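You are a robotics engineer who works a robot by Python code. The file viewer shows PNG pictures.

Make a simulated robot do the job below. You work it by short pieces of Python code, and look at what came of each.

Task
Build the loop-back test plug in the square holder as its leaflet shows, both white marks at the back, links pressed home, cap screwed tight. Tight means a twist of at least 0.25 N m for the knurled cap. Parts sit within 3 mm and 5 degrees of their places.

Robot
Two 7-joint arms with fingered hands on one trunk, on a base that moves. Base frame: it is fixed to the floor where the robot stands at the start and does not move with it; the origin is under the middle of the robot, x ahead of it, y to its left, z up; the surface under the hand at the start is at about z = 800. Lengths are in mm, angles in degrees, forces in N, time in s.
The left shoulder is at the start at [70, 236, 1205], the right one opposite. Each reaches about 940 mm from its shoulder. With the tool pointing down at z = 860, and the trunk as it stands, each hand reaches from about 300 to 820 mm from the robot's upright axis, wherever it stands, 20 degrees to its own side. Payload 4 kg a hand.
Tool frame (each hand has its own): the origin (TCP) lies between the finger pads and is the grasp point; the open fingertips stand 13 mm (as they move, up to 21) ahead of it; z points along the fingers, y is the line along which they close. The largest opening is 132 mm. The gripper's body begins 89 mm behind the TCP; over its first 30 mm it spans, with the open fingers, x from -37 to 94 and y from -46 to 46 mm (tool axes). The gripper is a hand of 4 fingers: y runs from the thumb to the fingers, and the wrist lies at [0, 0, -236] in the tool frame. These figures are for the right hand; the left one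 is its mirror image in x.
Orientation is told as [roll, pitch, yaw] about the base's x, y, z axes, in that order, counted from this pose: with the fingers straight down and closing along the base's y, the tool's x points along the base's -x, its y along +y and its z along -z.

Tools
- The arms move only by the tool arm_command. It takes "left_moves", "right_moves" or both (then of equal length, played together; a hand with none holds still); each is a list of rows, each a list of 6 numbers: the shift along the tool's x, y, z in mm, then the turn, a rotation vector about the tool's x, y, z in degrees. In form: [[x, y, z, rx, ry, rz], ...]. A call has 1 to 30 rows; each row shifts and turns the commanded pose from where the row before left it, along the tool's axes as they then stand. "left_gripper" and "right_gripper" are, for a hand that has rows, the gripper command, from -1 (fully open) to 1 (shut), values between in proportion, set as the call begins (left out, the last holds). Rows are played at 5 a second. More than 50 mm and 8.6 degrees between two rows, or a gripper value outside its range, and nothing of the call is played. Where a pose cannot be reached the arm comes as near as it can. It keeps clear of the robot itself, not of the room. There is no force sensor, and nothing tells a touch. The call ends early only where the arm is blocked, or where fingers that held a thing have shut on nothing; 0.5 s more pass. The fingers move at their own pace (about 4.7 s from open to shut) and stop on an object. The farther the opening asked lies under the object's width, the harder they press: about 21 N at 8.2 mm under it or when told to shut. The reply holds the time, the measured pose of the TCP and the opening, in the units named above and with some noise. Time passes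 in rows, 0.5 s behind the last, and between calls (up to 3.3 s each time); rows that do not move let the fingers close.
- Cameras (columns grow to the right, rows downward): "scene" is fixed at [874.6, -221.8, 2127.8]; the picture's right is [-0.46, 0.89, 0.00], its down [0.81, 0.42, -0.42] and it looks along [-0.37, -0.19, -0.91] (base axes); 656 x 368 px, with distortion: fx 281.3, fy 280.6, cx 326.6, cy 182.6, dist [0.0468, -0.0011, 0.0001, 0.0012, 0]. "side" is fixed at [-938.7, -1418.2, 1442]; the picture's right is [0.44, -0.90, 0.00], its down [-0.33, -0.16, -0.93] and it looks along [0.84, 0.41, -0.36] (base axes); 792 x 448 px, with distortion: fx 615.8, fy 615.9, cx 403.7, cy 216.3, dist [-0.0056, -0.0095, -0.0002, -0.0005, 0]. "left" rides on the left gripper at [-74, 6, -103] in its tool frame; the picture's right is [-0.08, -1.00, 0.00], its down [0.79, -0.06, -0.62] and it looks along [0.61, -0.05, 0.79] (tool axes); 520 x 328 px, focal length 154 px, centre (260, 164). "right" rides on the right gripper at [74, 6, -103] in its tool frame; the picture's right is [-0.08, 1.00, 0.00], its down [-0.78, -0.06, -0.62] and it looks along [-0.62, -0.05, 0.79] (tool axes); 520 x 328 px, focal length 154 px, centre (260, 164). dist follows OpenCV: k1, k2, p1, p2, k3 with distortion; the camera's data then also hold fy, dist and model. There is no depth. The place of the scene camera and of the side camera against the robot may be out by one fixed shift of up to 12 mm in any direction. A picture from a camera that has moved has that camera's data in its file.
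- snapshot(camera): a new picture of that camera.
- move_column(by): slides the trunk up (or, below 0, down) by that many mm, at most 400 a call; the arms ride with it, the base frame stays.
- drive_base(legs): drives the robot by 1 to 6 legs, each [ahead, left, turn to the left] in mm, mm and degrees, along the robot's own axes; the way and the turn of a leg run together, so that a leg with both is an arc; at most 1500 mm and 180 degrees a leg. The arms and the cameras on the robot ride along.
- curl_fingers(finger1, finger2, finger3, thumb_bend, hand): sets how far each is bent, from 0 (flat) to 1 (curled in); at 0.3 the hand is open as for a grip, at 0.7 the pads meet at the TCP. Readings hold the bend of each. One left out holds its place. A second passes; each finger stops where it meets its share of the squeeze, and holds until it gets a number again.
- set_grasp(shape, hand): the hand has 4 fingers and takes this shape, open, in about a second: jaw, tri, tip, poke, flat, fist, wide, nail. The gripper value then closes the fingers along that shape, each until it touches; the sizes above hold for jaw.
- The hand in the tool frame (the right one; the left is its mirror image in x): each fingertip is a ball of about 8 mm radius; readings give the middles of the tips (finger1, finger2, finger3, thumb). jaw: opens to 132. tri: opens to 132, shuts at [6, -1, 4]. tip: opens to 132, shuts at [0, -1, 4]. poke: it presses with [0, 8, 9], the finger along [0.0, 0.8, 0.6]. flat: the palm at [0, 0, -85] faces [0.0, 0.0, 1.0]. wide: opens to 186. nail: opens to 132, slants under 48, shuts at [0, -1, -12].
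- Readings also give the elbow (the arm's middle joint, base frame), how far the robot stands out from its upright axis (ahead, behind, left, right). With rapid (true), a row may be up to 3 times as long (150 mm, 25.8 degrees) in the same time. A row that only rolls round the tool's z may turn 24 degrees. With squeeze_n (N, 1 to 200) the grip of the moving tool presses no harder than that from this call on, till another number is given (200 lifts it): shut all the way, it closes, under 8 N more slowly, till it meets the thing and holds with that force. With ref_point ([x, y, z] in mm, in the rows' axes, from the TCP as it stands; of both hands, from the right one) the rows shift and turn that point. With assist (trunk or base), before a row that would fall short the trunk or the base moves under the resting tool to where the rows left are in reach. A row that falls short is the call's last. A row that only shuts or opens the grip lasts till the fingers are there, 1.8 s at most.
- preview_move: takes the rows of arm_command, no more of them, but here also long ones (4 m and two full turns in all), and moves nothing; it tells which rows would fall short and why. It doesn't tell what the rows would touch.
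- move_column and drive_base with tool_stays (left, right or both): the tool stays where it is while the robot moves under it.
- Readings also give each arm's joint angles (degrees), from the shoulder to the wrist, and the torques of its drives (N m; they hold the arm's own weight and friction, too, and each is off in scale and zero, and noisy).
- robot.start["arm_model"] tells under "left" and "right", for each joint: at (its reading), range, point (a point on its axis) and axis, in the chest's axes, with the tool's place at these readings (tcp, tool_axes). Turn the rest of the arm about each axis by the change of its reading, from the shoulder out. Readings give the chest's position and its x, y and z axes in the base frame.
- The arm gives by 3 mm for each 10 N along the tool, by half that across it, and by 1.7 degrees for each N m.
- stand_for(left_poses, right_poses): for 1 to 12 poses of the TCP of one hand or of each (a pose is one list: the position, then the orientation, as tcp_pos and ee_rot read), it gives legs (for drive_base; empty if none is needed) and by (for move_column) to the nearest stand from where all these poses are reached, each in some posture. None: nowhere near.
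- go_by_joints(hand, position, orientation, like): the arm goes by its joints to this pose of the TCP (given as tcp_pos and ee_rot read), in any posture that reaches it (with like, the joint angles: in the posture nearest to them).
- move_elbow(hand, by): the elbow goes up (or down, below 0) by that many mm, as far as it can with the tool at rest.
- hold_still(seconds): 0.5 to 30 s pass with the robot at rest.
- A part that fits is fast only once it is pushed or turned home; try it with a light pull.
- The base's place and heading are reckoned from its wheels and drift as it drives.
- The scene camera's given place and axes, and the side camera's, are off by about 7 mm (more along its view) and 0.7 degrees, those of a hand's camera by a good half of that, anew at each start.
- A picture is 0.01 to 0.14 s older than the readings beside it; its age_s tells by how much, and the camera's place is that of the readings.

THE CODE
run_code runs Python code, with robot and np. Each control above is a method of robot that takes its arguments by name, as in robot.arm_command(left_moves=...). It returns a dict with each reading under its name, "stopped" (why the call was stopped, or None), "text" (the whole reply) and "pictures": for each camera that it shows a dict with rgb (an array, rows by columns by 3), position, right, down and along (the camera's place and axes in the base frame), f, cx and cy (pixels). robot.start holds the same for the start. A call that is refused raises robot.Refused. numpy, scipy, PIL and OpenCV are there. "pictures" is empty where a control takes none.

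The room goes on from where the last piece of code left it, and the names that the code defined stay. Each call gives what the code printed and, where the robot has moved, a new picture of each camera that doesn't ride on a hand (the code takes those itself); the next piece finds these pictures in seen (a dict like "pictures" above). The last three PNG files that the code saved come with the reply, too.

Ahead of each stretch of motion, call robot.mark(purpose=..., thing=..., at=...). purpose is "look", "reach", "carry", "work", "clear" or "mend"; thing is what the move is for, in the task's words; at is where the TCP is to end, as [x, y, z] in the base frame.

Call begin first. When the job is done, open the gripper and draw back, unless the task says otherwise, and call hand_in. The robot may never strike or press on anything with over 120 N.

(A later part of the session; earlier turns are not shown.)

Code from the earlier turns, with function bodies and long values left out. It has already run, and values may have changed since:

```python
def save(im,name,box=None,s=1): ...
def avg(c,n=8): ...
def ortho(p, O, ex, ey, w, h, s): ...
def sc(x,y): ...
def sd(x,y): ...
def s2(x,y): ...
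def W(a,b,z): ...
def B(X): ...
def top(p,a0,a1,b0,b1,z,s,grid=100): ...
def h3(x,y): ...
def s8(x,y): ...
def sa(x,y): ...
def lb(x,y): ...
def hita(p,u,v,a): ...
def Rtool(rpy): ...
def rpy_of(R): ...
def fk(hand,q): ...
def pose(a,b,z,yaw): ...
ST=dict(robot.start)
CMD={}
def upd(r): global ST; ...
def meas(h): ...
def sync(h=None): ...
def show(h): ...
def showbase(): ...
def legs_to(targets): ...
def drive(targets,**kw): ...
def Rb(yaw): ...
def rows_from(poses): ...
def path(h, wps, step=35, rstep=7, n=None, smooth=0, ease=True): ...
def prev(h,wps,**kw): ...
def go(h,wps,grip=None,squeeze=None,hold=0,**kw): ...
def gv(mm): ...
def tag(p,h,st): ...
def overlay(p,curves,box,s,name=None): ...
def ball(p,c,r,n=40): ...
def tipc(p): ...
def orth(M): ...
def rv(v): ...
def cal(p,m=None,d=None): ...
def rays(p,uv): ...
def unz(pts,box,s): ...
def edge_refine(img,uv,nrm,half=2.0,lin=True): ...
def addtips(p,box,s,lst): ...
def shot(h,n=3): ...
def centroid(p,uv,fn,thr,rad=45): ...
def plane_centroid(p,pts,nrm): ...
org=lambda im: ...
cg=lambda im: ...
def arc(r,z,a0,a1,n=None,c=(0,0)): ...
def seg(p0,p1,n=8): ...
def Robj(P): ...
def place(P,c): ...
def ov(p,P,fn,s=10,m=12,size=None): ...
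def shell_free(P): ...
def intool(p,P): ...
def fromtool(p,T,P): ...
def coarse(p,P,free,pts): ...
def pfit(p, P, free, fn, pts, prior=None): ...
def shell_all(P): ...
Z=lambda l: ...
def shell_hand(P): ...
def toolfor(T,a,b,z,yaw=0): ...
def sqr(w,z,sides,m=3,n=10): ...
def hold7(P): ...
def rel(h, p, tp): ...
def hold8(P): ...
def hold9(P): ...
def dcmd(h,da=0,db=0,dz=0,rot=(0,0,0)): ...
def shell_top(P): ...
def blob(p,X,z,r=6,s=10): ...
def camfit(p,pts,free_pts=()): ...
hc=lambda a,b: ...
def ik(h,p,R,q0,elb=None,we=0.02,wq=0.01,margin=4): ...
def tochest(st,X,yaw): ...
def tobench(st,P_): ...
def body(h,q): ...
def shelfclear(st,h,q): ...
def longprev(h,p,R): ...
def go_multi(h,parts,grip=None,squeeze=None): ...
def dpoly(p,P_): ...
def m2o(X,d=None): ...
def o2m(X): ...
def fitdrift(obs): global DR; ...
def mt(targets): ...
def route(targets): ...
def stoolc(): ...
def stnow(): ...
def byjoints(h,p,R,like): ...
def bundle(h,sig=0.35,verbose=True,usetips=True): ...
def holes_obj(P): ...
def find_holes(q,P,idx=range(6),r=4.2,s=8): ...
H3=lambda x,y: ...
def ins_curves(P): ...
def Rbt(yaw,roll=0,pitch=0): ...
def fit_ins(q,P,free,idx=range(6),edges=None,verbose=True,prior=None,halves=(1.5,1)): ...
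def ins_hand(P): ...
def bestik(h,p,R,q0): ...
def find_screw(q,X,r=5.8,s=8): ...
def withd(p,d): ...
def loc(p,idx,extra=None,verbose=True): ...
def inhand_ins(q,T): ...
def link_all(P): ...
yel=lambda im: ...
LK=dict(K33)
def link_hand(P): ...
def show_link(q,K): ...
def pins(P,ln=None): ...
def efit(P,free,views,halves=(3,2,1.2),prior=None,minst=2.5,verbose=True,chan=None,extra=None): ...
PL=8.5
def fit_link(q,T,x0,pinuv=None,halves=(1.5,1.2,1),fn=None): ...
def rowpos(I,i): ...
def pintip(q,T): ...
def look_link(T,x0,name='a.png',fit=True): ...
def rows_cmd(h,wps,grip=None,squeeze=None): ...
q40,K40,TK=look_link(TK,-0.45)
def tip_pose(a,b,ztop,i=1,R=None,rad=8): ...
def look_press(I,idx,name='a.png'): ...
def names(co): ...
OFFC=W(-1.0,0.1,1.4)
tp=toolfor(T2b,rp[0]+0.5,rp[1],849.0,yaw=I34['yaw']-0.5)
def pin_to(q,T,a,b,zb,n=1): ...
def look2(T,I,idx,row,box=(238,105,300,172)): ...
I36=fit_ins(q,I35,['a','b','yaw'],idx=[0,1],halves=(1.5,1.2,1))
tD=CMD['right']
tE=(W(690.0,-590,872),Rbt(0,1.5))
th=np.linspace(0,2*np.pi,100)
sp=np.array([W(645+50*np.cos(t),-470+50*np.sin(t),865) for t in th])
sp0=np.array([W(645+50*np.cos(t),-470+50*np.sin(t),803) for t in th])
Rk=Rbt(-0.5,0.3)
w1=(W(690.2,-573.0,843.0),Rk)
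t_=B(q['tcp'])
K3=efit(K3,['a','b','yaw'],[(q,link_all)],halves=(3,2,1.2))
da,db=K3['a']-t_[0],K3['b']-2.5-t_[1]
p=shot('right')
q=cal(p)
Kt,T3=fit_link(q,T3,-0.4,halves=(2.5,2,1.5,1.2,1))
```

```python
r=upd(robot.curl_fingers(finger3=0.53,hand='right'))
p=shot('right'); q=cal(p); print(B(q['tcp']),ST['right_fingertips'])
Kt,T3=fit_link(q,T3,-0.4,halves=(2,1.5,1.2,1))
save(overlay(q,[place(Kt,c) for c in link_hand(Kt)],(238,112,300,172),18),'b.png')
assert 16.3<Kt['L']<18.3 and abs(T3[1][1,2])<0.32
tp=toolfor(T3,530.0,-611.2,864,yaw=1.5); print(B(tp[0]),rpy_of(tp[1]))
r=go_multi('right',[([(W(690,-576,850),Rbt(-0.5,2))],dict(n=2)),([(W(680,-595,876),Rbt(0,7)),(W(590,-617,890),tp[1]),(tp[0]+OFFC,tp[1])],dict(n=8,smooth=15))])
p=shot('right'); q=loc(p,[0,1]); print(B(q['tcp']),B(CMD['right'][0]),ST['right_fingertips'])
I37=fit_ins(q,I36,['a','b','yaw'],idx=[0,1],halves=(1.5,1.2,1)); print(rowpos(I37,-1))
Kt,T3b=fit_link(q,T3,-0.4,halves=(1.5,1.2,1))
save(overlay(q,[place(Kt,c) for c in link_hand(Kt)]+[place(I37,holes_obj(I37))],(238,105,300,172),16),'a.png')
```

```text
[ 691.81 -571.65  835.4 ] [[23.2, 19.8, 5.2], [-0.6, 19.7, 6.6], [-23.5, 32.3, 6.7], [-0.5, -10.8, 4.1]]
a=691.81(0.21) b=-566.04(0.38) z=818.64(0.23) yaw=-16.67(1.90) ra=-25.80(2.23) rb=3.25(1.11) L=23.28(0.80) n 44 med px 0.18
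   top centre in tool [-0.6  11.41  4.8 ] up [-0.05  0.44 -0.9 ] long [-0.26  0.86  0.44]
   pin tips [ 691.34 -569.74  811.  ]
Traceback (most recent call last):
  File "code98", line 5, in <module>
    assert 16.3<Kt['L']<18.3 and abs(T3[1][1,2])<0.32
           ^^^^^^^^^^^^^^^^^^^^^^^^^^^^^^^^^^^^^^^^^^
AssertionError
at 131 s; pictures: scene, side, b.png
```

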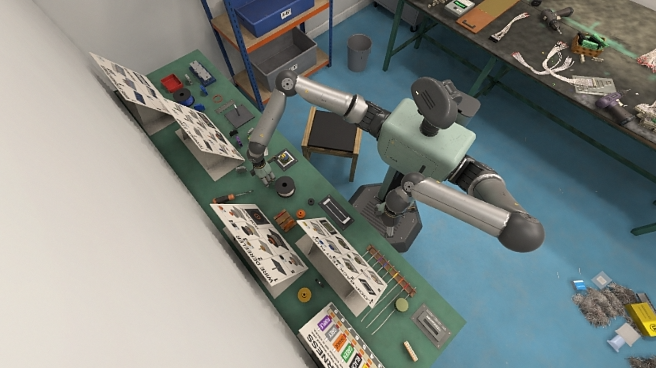

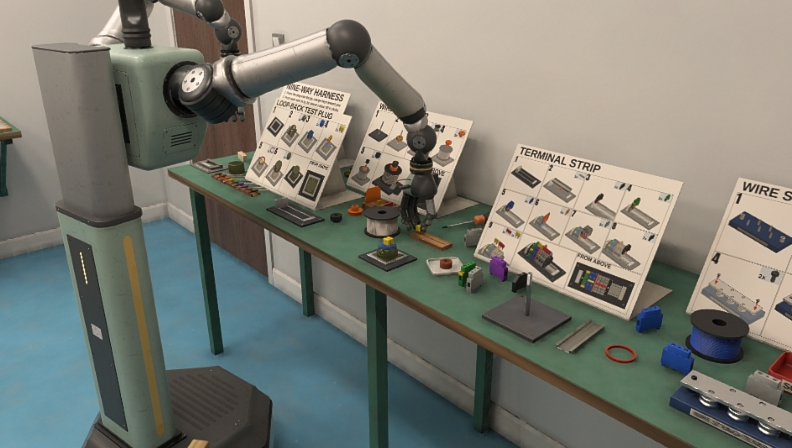

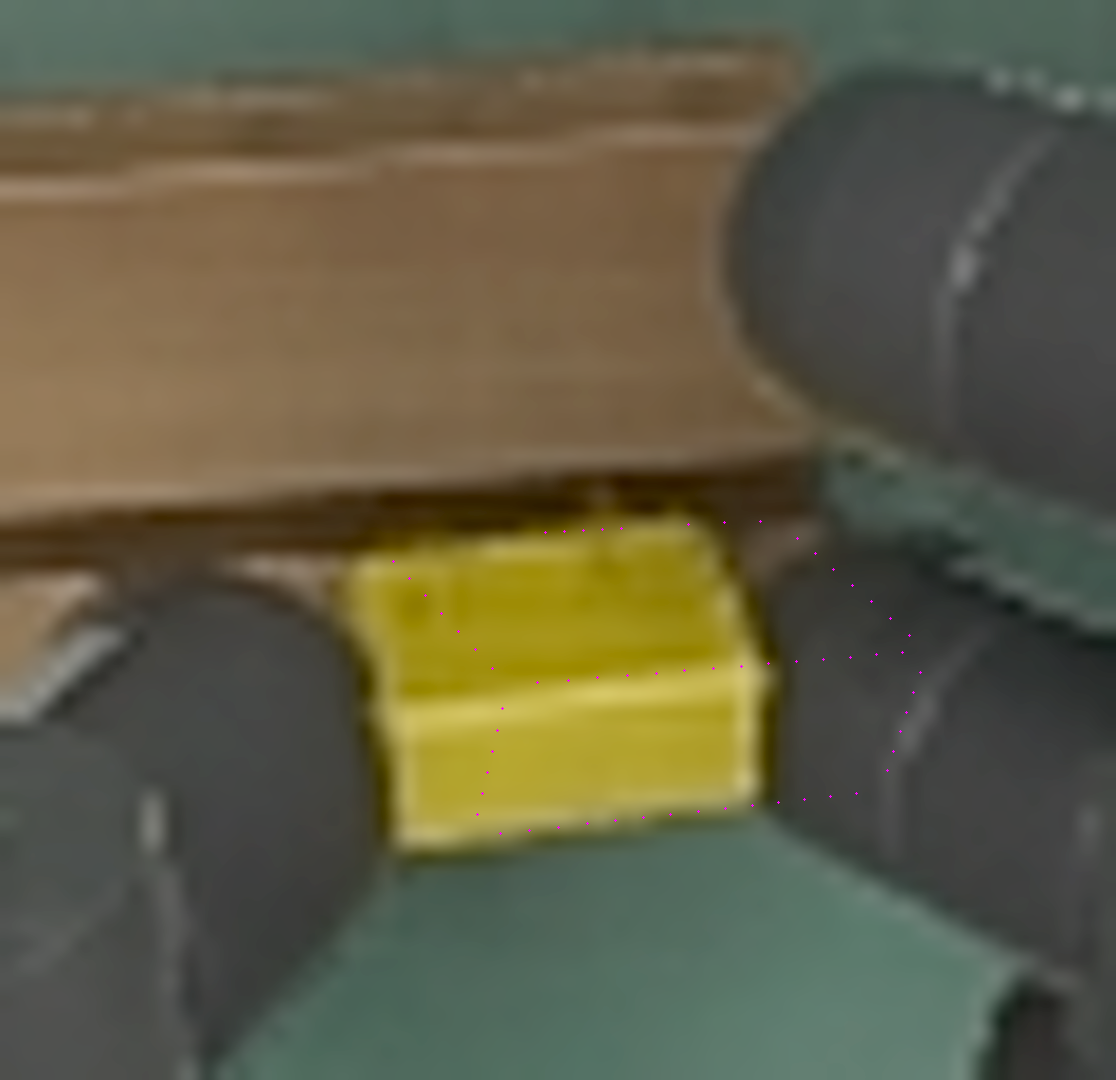

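```python
def guessT(z=3.4):
    f=ST['right_fingertips']; y=(f[1][1]-8+f[3][1]+10)/2+0.3; ang=np.interp(y,[-1.4,4,6.7,10],[2,6,9,16])
    Rr=rv([ang-8.6,0,0])@TK[1]; return (np.array([-0.5,y,z])-Rr@np.array([0,0,LK['Hh']]),Rr)
print(TK[1][:,2],guessT()[1][:,2])
Kt,T3=fit_link(q,guessT(),-0.4,halves=(2,1.5,1.2,1))
save(overlay(q,[place(Kt,c) for c in link_hand(Kt)],(238,112,300,172),18),'b.png')
assert 16.3<Kt['L']<18.3 and abs(T3[1][1,2])<0.32
tp=toolfor(T3,530.0,-612.2,864,yaw=1.5); print(B(tp[0]),rpy_of(tp[1]))
r=go_multi('right',[([(W(690,-576,850),Rbt(-0.5,2))],dict(n=2)),([(W(680,-595,876),Rbt(0,5)),(W(590,-617,890),tp[1]),(tp[0]+OFFC,tp[1])],dict(n=8,smooth=15))])
p=shot('right'); q=loc(p,[0,1]); print(B(q['tcp']),B(CMD['right'][0]),ST['right_fingertips'])
I37=fit_ins(q,I36,['a','b','yaw'],idx=[0,1],halves=(1.5,1.2,1)); print(rowpos(I37,-1))
Kt,T3b=fit_link(q,guessT(),-0.4,halves=(2,1.5,1.2,1))
save(overlay(q,[place(Kt,c) for c in link_hand(Kt)]+[place(I37,holes_obj(I37))],(238,105,300,172),16),'a.png')
```

```text
[-0.01  0.14 -0.99] [-0.01  0.13 -0.99]
a=692.21(0.14) b=-568.12(0.20) z=818.20(0.17) yaw=-1.14(0.99) ra=-8.01(1.02) rb=0.44(0.59) L=17.45(0.13) n 63 med px 0.10
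   top centre in tool [-0.44  5.37  3.97] up [-0.01  0.15 -0.99] long [-0.01  0.99  0.15]
   pin tips [ 692.15 -569.3   809.79]
[ 529.74 -618.11  880.53] [  8.42  -0.59 -19.  ]
err [ 0.19 -1.17 -1.43] [ 0.17 -0.07 -0.4 ]
loc d [ 0.12  0.43 -0.2 ] [ 0.01 -0.01  0.02] rad [3.4 3.4] res [-0.01 -0.01  0.02  0.01]
[ 529.04 -618.75  880.3 ] [ 528.74 -618.01  881.93] [[23.2, 19.8, 5.2], [0.1, 21.9, 8.0], [-23.0, 34.8, 5.0], [-0.1, -8.3, 4.1]]
a=540.57(0.08) b=-610.68(0.20) yaw=1.82(0.92) n 4 rms 0.27
[ 529.05 -611.04  838.72]
a=529.23(0.14) b=-609.86(0.25) z=864.63(0.18) yaw=2.60(1.17) ra=-4.43(1.23) rb=-0.23(0.60) L=17.04(0.18) n 58 med px 0.16
   top centre in tool [-0.39  9.46  3.76] up [-0.01  0.22 -0.97] long [0.02 0.97 0.22]
   pin tips [ 529.26 -610.52  856.16]
at 133 s; pictures: scene, side, b.png, a.png
```

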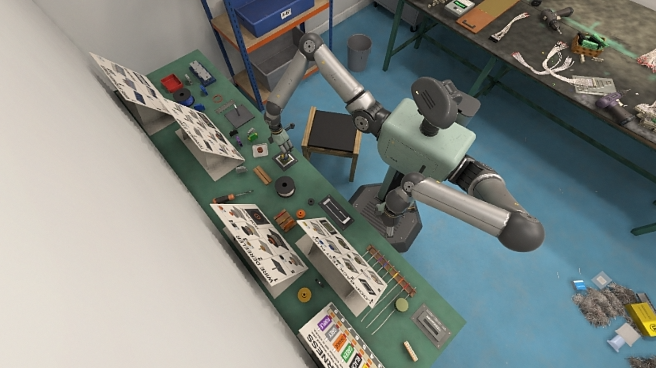

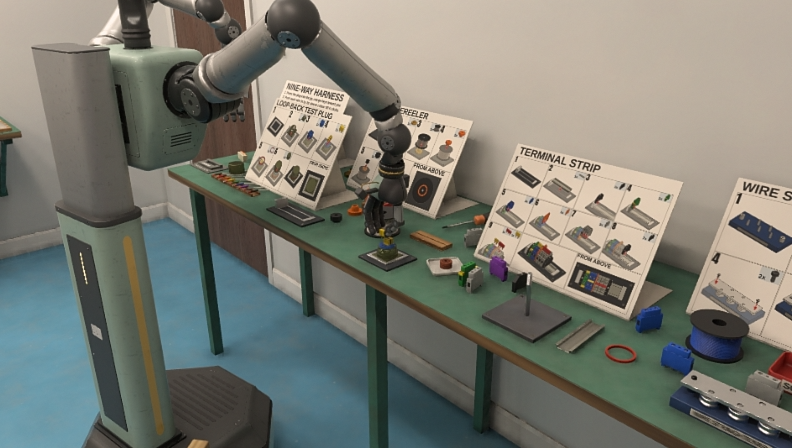

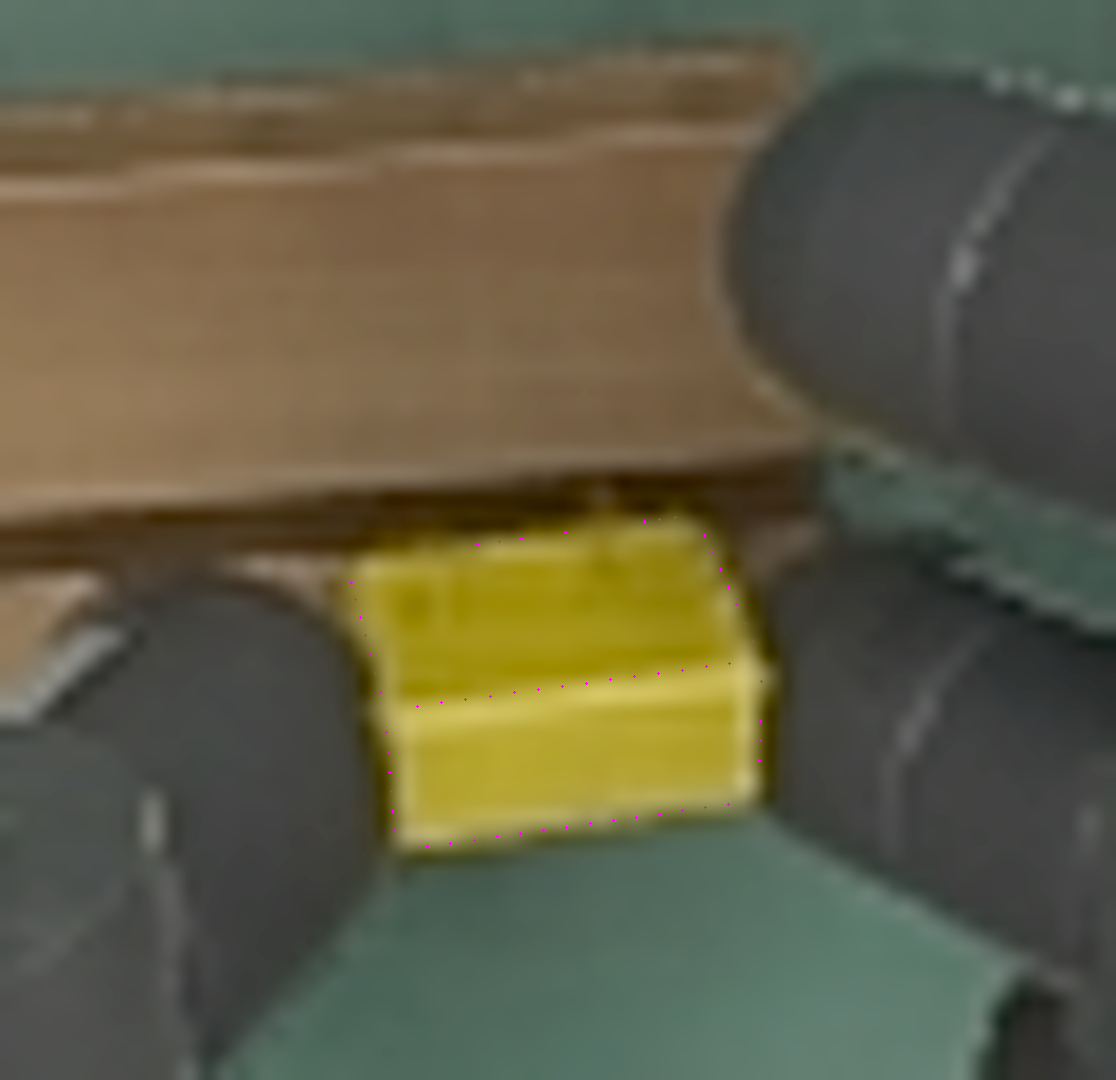

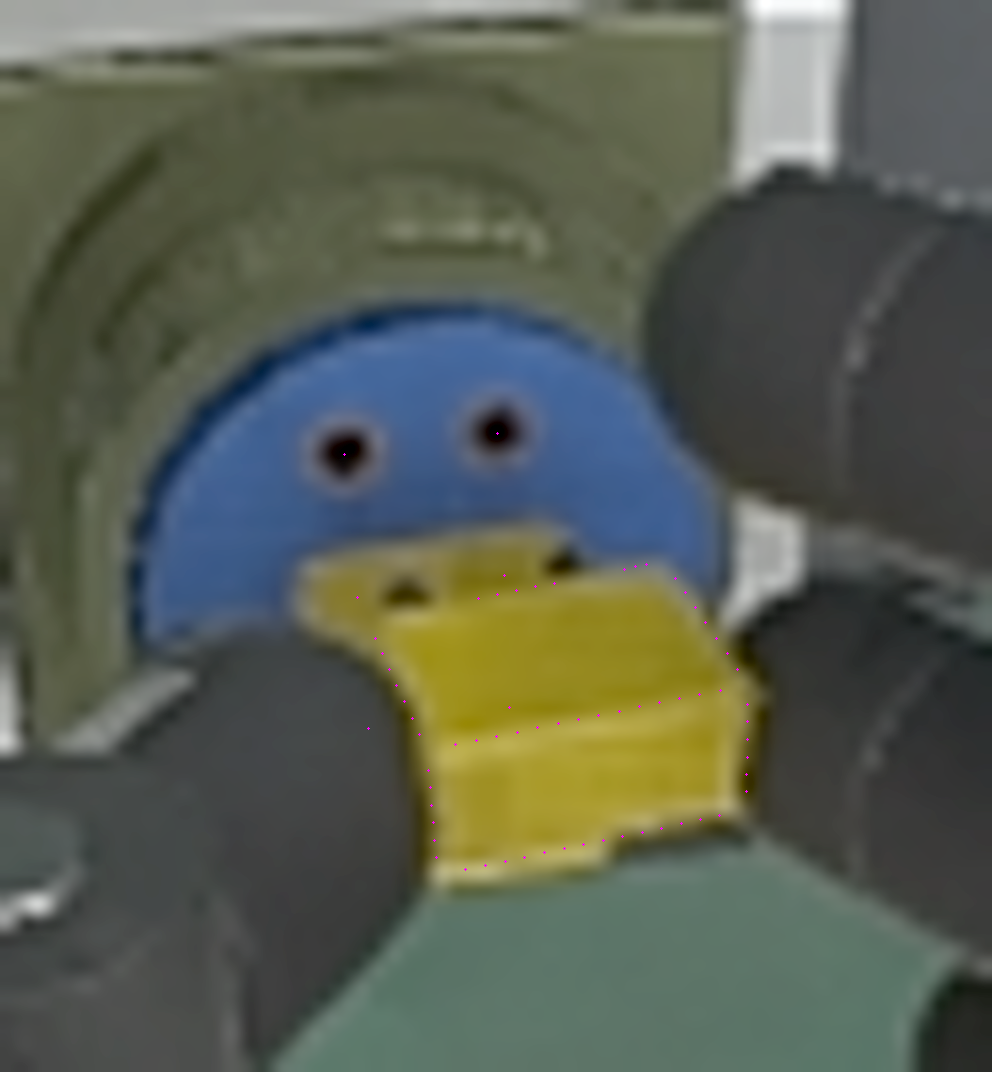

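```python
rp=rowpos(I37,-1); pu=[238+(565+.5)/16-.5,238+(406+.5)/16-.5]
Kt,T3b=fit_link(q,T3b,-0.4,pinuv=pu,halves=(1.2,1))
tp=toolfor(T3b,rp[0]+0.2,rp[1],849.5,yaw=I37['yaw']); print(B(tp[0]),rpy_of(tp[1]))
c=rel('right',q,tp)
robot.mark(purpose='carry',thing='third yellow link',at=(c[0]+W(0,0,-8)).tolist())
r=go('right',[c],n=3)
q,_=look2(T3b,I37,[],-1)
```

```text
a=529.26(0.14) b=-609.73(0.09) z=864.63(0.18) yaw=3.14(0.74) ra=-3.79(0.40) rb=-0.38(0.59) L=16.99(0.14) n 60 med px 0.15
   top centre in tool [-0.39  9.45  3.75] up [-0.    0.21 -0.98] long [0.03 0.98 0.21]
   pin tips [ 529.32 -610.29  856.15]
[ 528.91 -621.07  864.54] [ 12.36  -0.26 -20.72]
err [ 1.88 -0.39 -1.38] [ 0.04  0.14 -0.05]
tcp [ 529.79 -620.59  864.38] cmd [ 528.6  -620.33  866.18] tau [3.28, 22.77, 4.52, -1.98, 0.1, 0.16, 0.09] [0.1, 21.9, 8.0] [-0.1, -8.3, 4.1]
pin-hole [1.04 0.41] bottom z 849.3107480164472
at 134 s; pictures: scene, side, a.png
```

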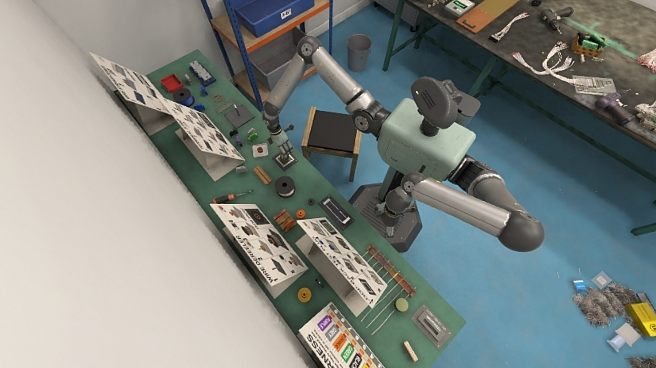

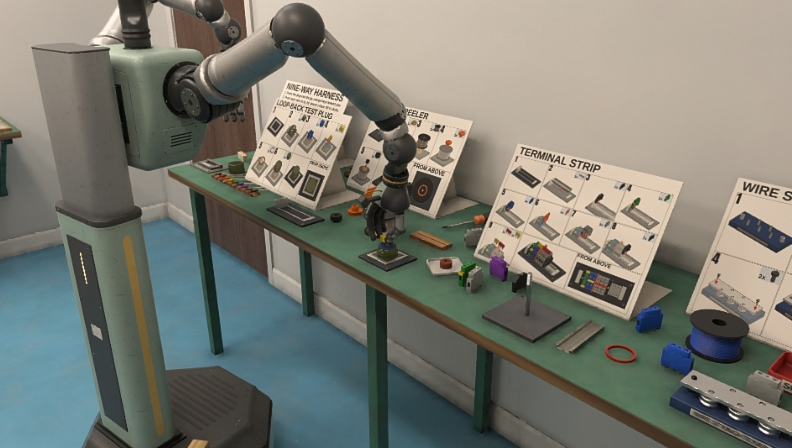

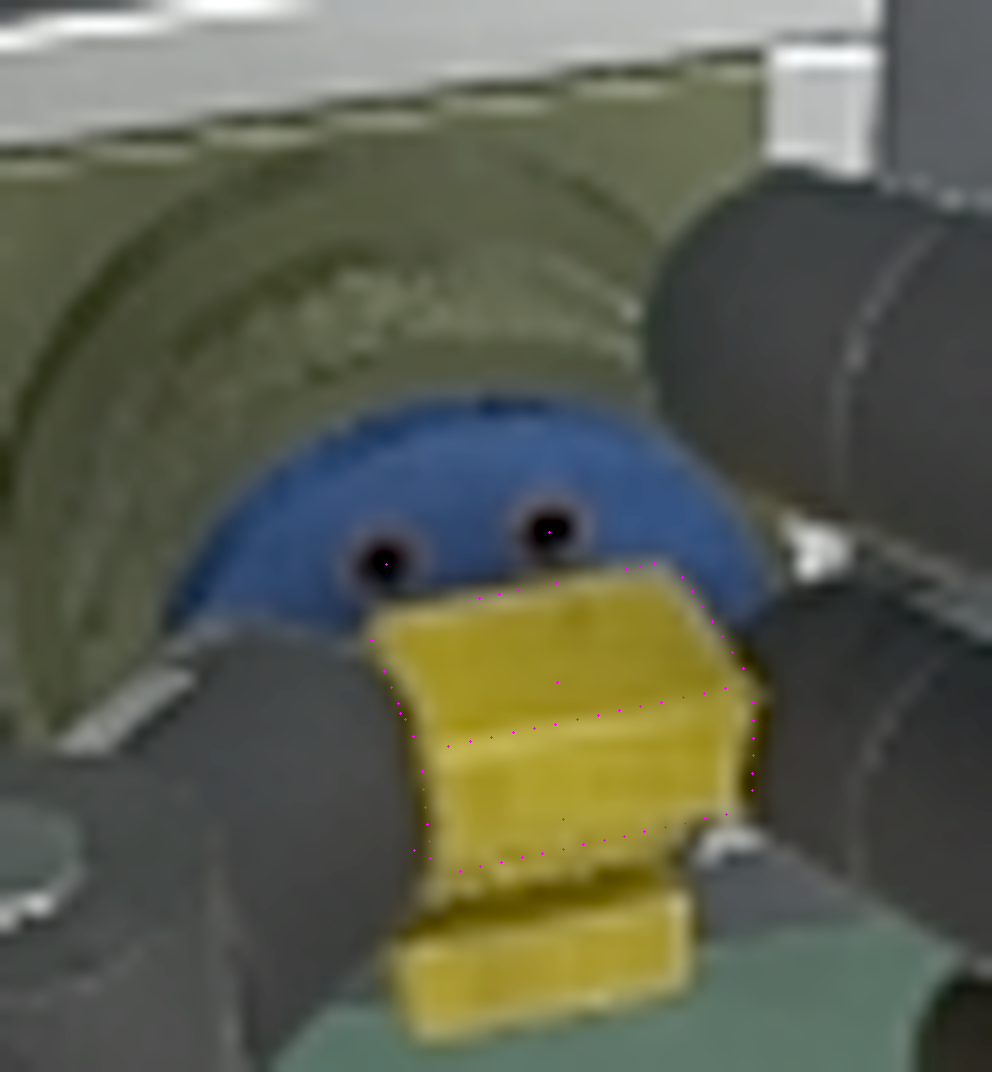

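```python
I38=fit_ins(q,I37,['a','b'],idx=[0,1]); rp=rowpos(I38,-1); print(rp,pintip(q,T3b))
r=pin_to(q,T3b,rp[0]+0.65,rp[1],845.6,n=2)
q,_=look2(T3b,I38,[],-1)
```

```text
a=541.42(0.12) b=-610.76(0.09) n 4 rms 1.39
[ 529.9  -611.12  838.72] [ 530.1  -610.63  840.81]
err [ 1.44 -1.6  -1.17] [-0.06  0.18 -0.05]
tcp [ 530.17 -620.85  861.03] cmd [ 529.06 -620.83  862.47] tau [3.36, 22.77, 4.27, -1.64, 0.16, 0.31, 0.01] [0.1, 21.9, 8.0] [-0.1, -8.3, 4.1]
pin-hole [0.53 0.21] bottom z 845.9522410384519
at 135 s; pictures: scene, side, a.png
```

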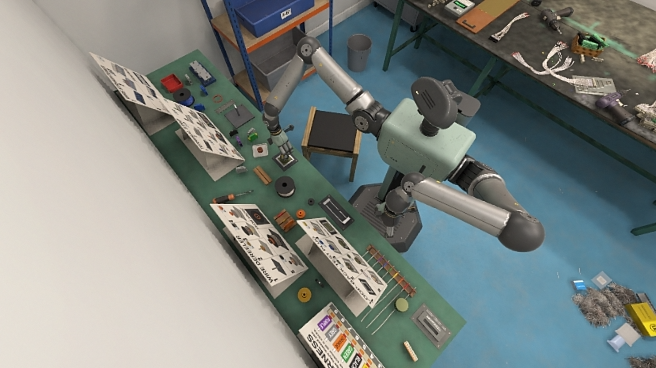

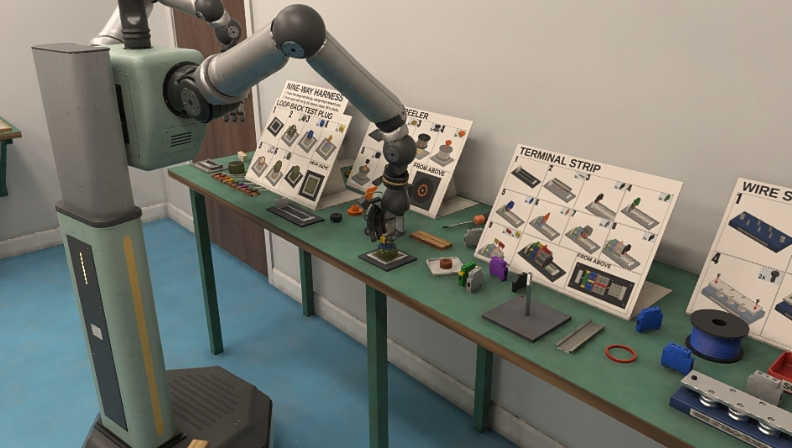

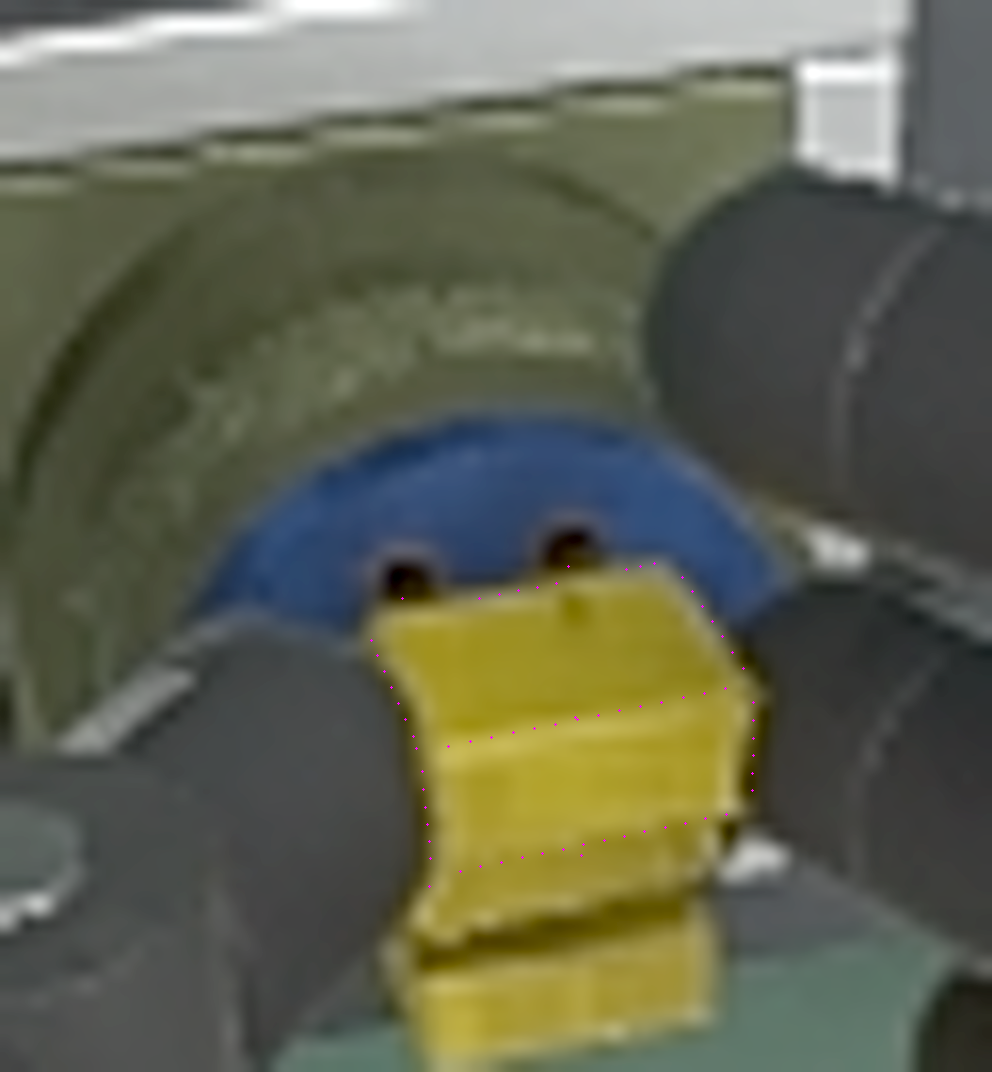

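```python
rp=rowpos(I37,-1); print(pintip(q,T3b)-rp)
r=rows_cmd('right',[dcmd('right',-0.7,-0.1,-0.2),dcmd('right',-0.6,-0.1,-1.4),dcmd('right',-0.5,-0.1,-2.8)])
q,_=look2(T3b,I37,[],-1)
```

```text
[ 1.38  0.13 -1.27]
err [-0.27 -0.21 -1.17] [-0.06  0.18 -0.05]
tcp [ 529.49 -620.84  858.26] cmd [ 528.56 -620.93  859.67] tau [3.26, 22.92, 4.14, -1.52, 0.36, 0.2, 0.06] [0.1, 21.9, 8.0] [-0.1, -8.3, 4.1]
pin-hole [0.76 0.13] bottom z 843.1724436548005
at 136 s; pictures: scene, side, a.png
```

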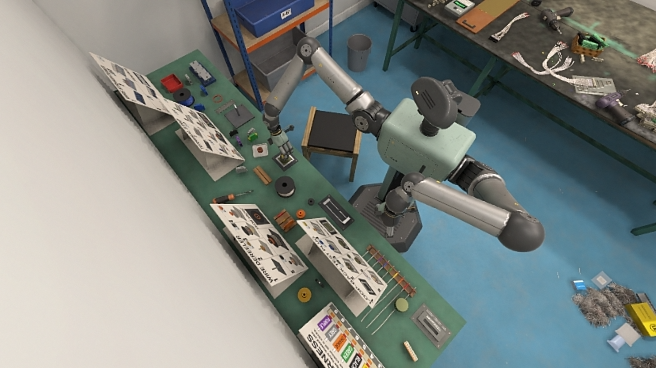

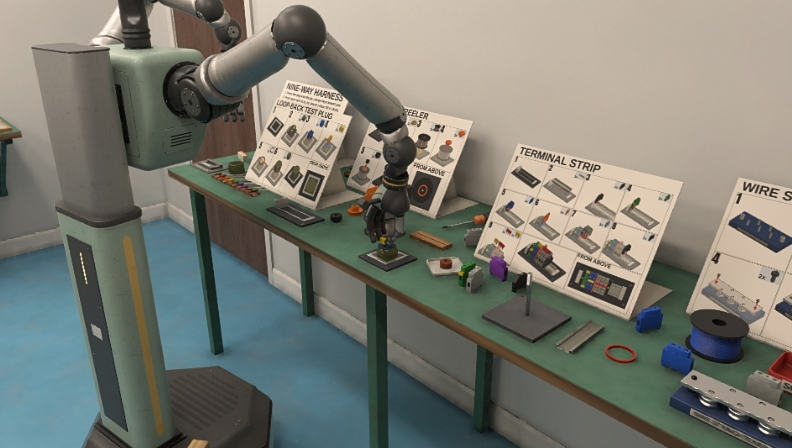

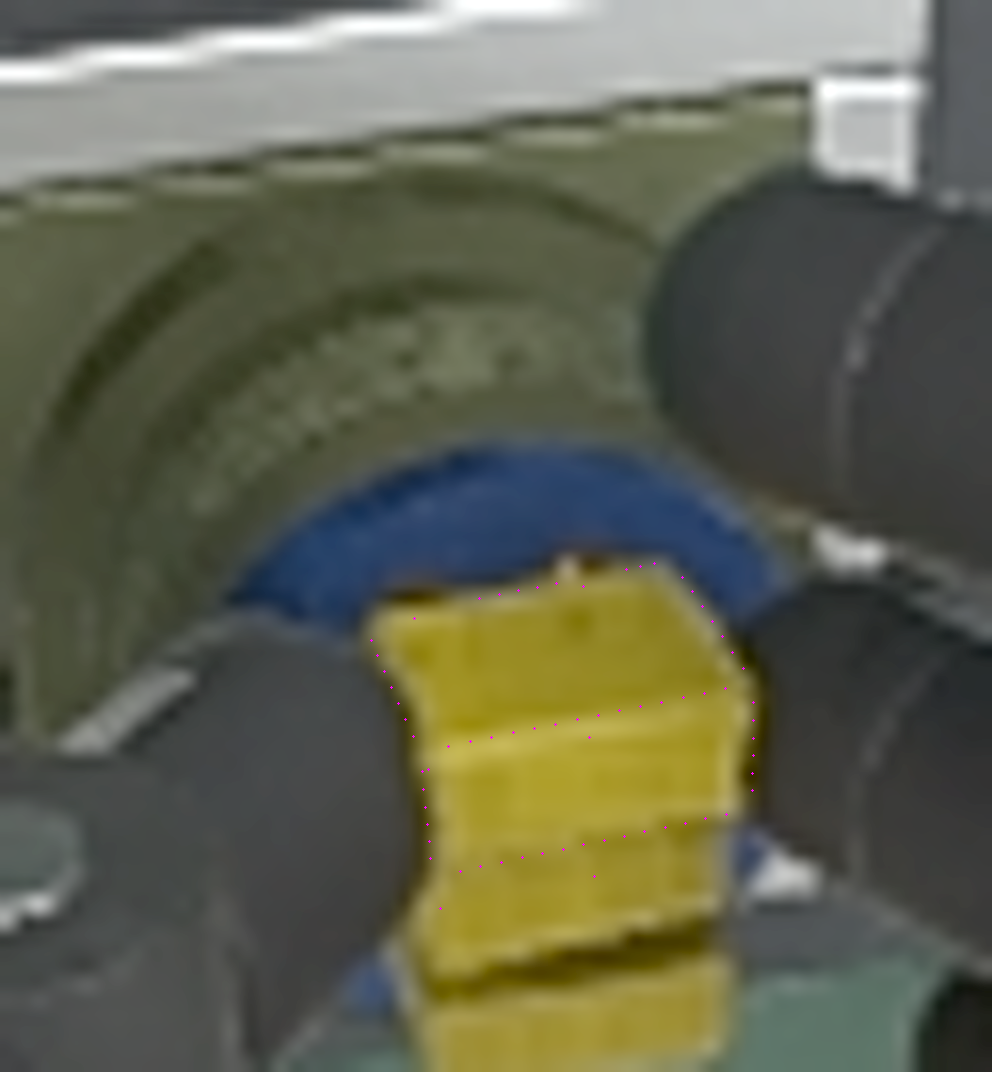

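```python
r=rows_cmd('right',[dcmd('right',-0.1,0,-2.5)])
q,_=look2(T3b,I37,[],-1)
assert pintip(q,T3b)[2]+PL<842
tH=(W(528.3,-637,873.5),Rbt(2,0,-6))
robot.mark(purpose='work',thing='third yellow link (press home)',at=W(528.5,-637,866).tolist())
r=go_multi('right',[([dcmd('right',0,1.0,0.4)],dict(n=3)),([(W(528.4,-616,869),Rbt(1.5,7,-2))],dict(n=2)),([tH],dict(n=2))],grip=gv(36))
q=look_press(I37,[])
save(overlay(q,[place(I37,holes_obj(I37))],q['box'],16),'a.png')
overlay(avg('side',3),[],(360,215,415,268),18,'b.png')
```

```text
err [-0.85 -0.68 -0.87] [-0.06  0.18 -0.05]
tcp [ 529.11 -620.29  855.88] cmd [ 528.46 -620.93  857.17] tau [3.35, 22.72, 3.8, -1.7, 0.32, 0.21, 0.03] [0.1, 21.9, 8.0] [-0.3, -7.4, 3.0]
pin-hole [0.36 0.67] bottom z 840.7952188524271
err [ 0.58 -0.19  0.2 ] [ 0.03  0.09 -0.1 ]
tcp(vision) [ 529.34 -636.79  873.23] cmd [ 528.3 -637.   873.5] tau [2.76, 20.75, 3.87, -1.55, 0.46, 0.09, 0.03] tips [[23.3, 26.5, 5.9], [0.3, 26.9, 5.6], [-22.5, 31.5, 5.7], [0.0, -27.9, 3.9]]
  tip2 [ 528.75 -609.89  867.64]
at 140 s; pictures: scene, side, a.png, b.png
```

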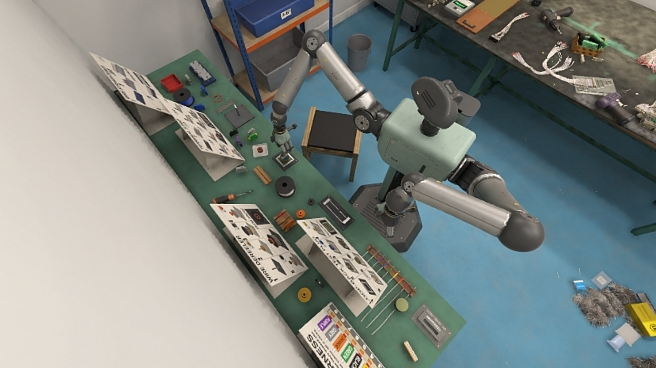

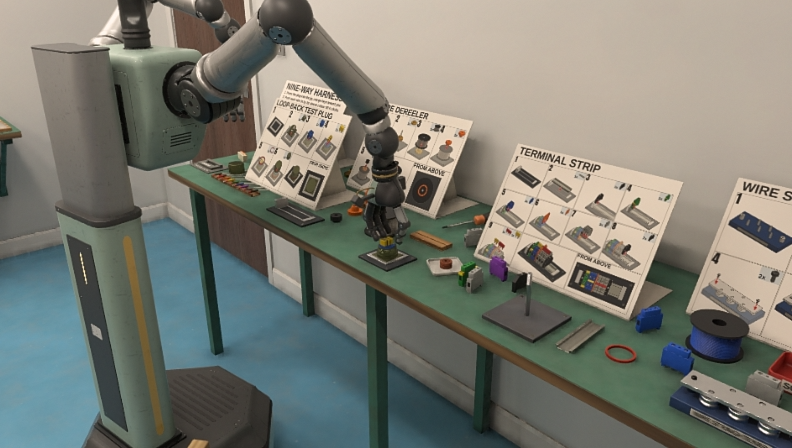

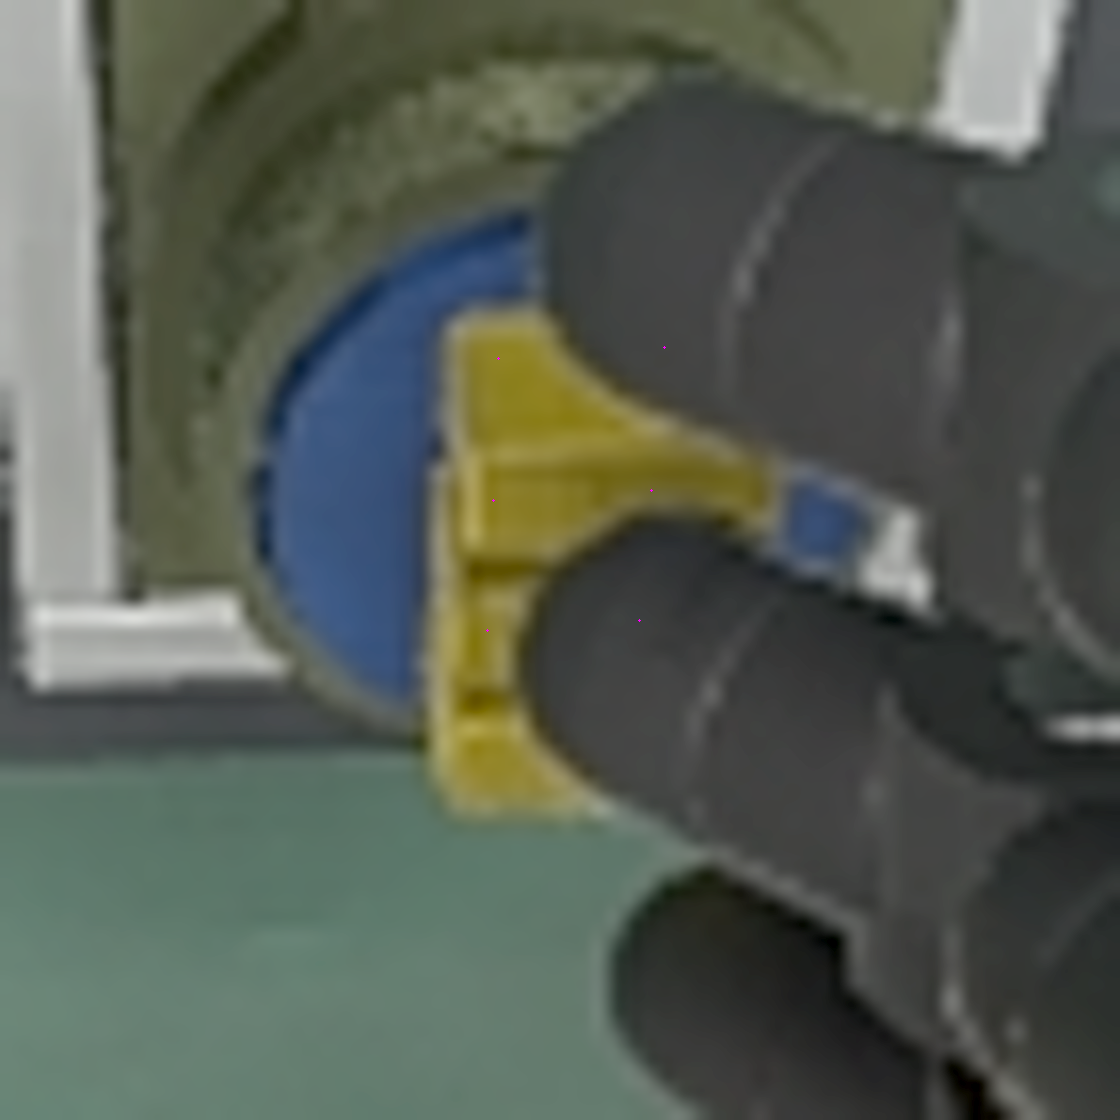

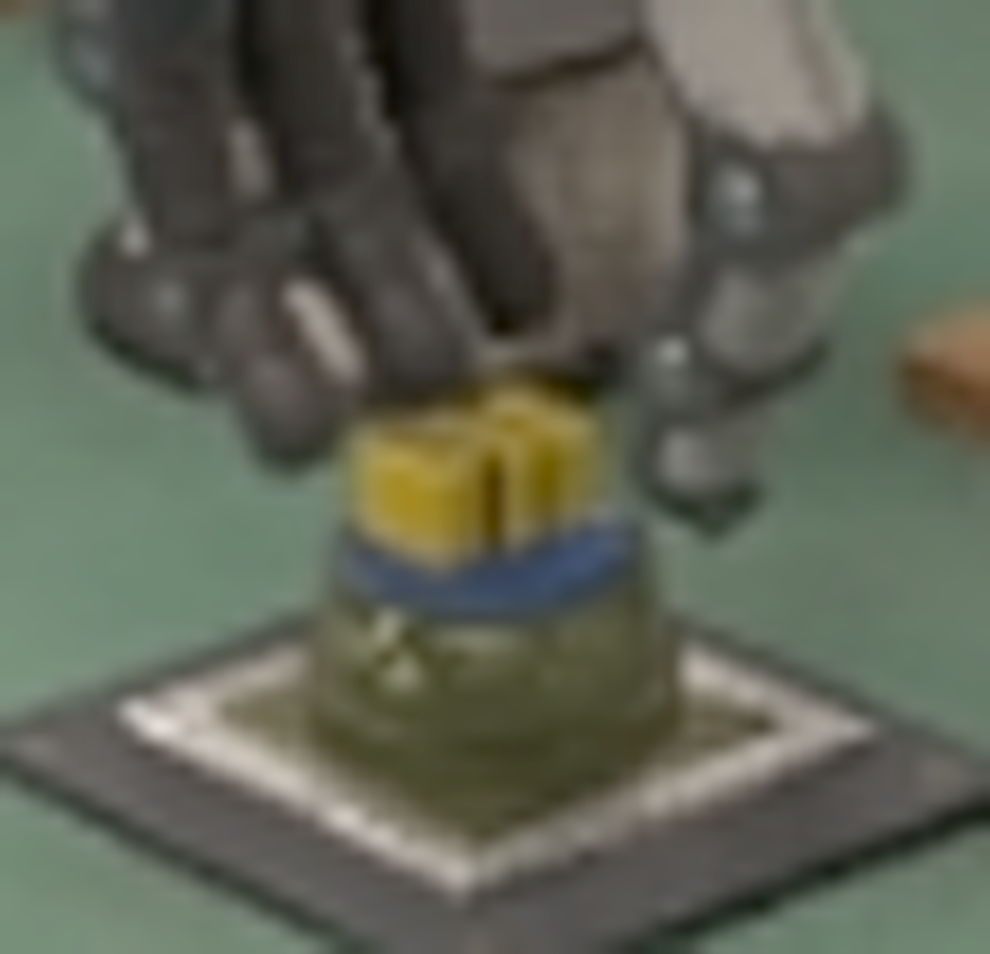

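```python
Rz=Rbt(2,0,-6)
r=go_multi('right',[([(W(528.9,-637.6,866),Rz)],dict(n=2)),([(W(528.7,-638.8,855.3),Rz)],dict(n=3))])
q=look_press(I37,[])
save(overlay(q,[place(I37,holes_obj(I37))],q['box'],16),'b.png')
robot.mark(purpose='work',thing='third yellow link (light pull)',at=W(529,-613,856).tolist())
r=go_multi('right',[([(W(528.8,-636,872),Rbt(2,0,-5))],dict(n=2)),([(W(528.8,-613,871),Rbt(2,0))],dict(n=2))])
q=look_press(I37,[])
rp=rowpos(I37,-1)
Kf=efit(dict(LK,a=rp[0],b=rp[1],z=839.4,yaw=1,ra=0,rb=0),['a','b','yaw','ra','L'],[(q,link_all)],halves=(1.5,1))
def link_top(P):
    t,l,h=P['T']/2,P['L']/2,P['Hh']
    return [seg([-t,-l+2,h],[-t,l-2,h],14),seg([t,-l+2,h],[t,l-2,h],14),seg([-t+1.5,l,h],[t-1.5,l,h],5),seg([-t+1.5,-l,h],[t-1.5,-l,h],5)]
Ks=[efit(dict(Kf,a=Kf['a']+10.5*i,b=Kf['b']+0.3*i,ra=0),['a','b','yaw'],[(q,link_top)],halves=(1.2,1)) for i in range(3)]
save(overlay(q,[place(K_,c) for K_ in Ks for c in link_top(K_)]+[place(Kf,c) for c in link_all(Kf)],q['box'],16),'a.png')
```

```text
err [ 0.79  3.35 11.1 ] [ 0.88 -0.51  0.11]
tcp(vision) [ 530.06 -635.55  865.4 ] cmd [ 528.7 -638.8  855.3] tau [0.06, 13.54, -0.28, -1.7, -0.31, -1.13, 0.03] tips [[23.3, 26.5, 5.9], [-0.2, 25.0, 2.8], [-23.4, 26.2, 5.0], [0.0, -27.9, 3.9]]
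  tip2 [ 529.57 -610.51  863.01]
err [-1.24  1.01 -1.  ] [ 0.06 -0.13  0.  ]
tcp(vision) [ 528.77 -612.61  869.89] cmd [ 528.8 -613.   871. ] tau [4.34, 21.98, 3.44, -1.06, 0.12, -0.04, 0.04] tips [[23.3, 26.5, 5.9], [-0.2, 26.3, 5.8], [-22.9, 25.4, 6.3], [0.0, -27.9, 3.9]]
  tip2 [ 528.01 -586.31  864.14]
a=528.86(0.05) b=-610.80(0.26) yaw=-0.73(1.08) ra=0.28(1.33) L=17.61(0.14) n 62 med px 0.11
a=528.77(0.06) b=-610.83(0.11) yaw=-0.70(0.84) n 38 med px 0.10
a=539.62(0.07) b=-610.86(0.11) yaw=1.81(1.03) n 38 med px 0.13
a=549.91(0.07) b=-610.76(0.11) yaw=-1.83(0.95) n 38 med px 0.10
at 142 s; pictures: scene, side, b.png, a.png
```

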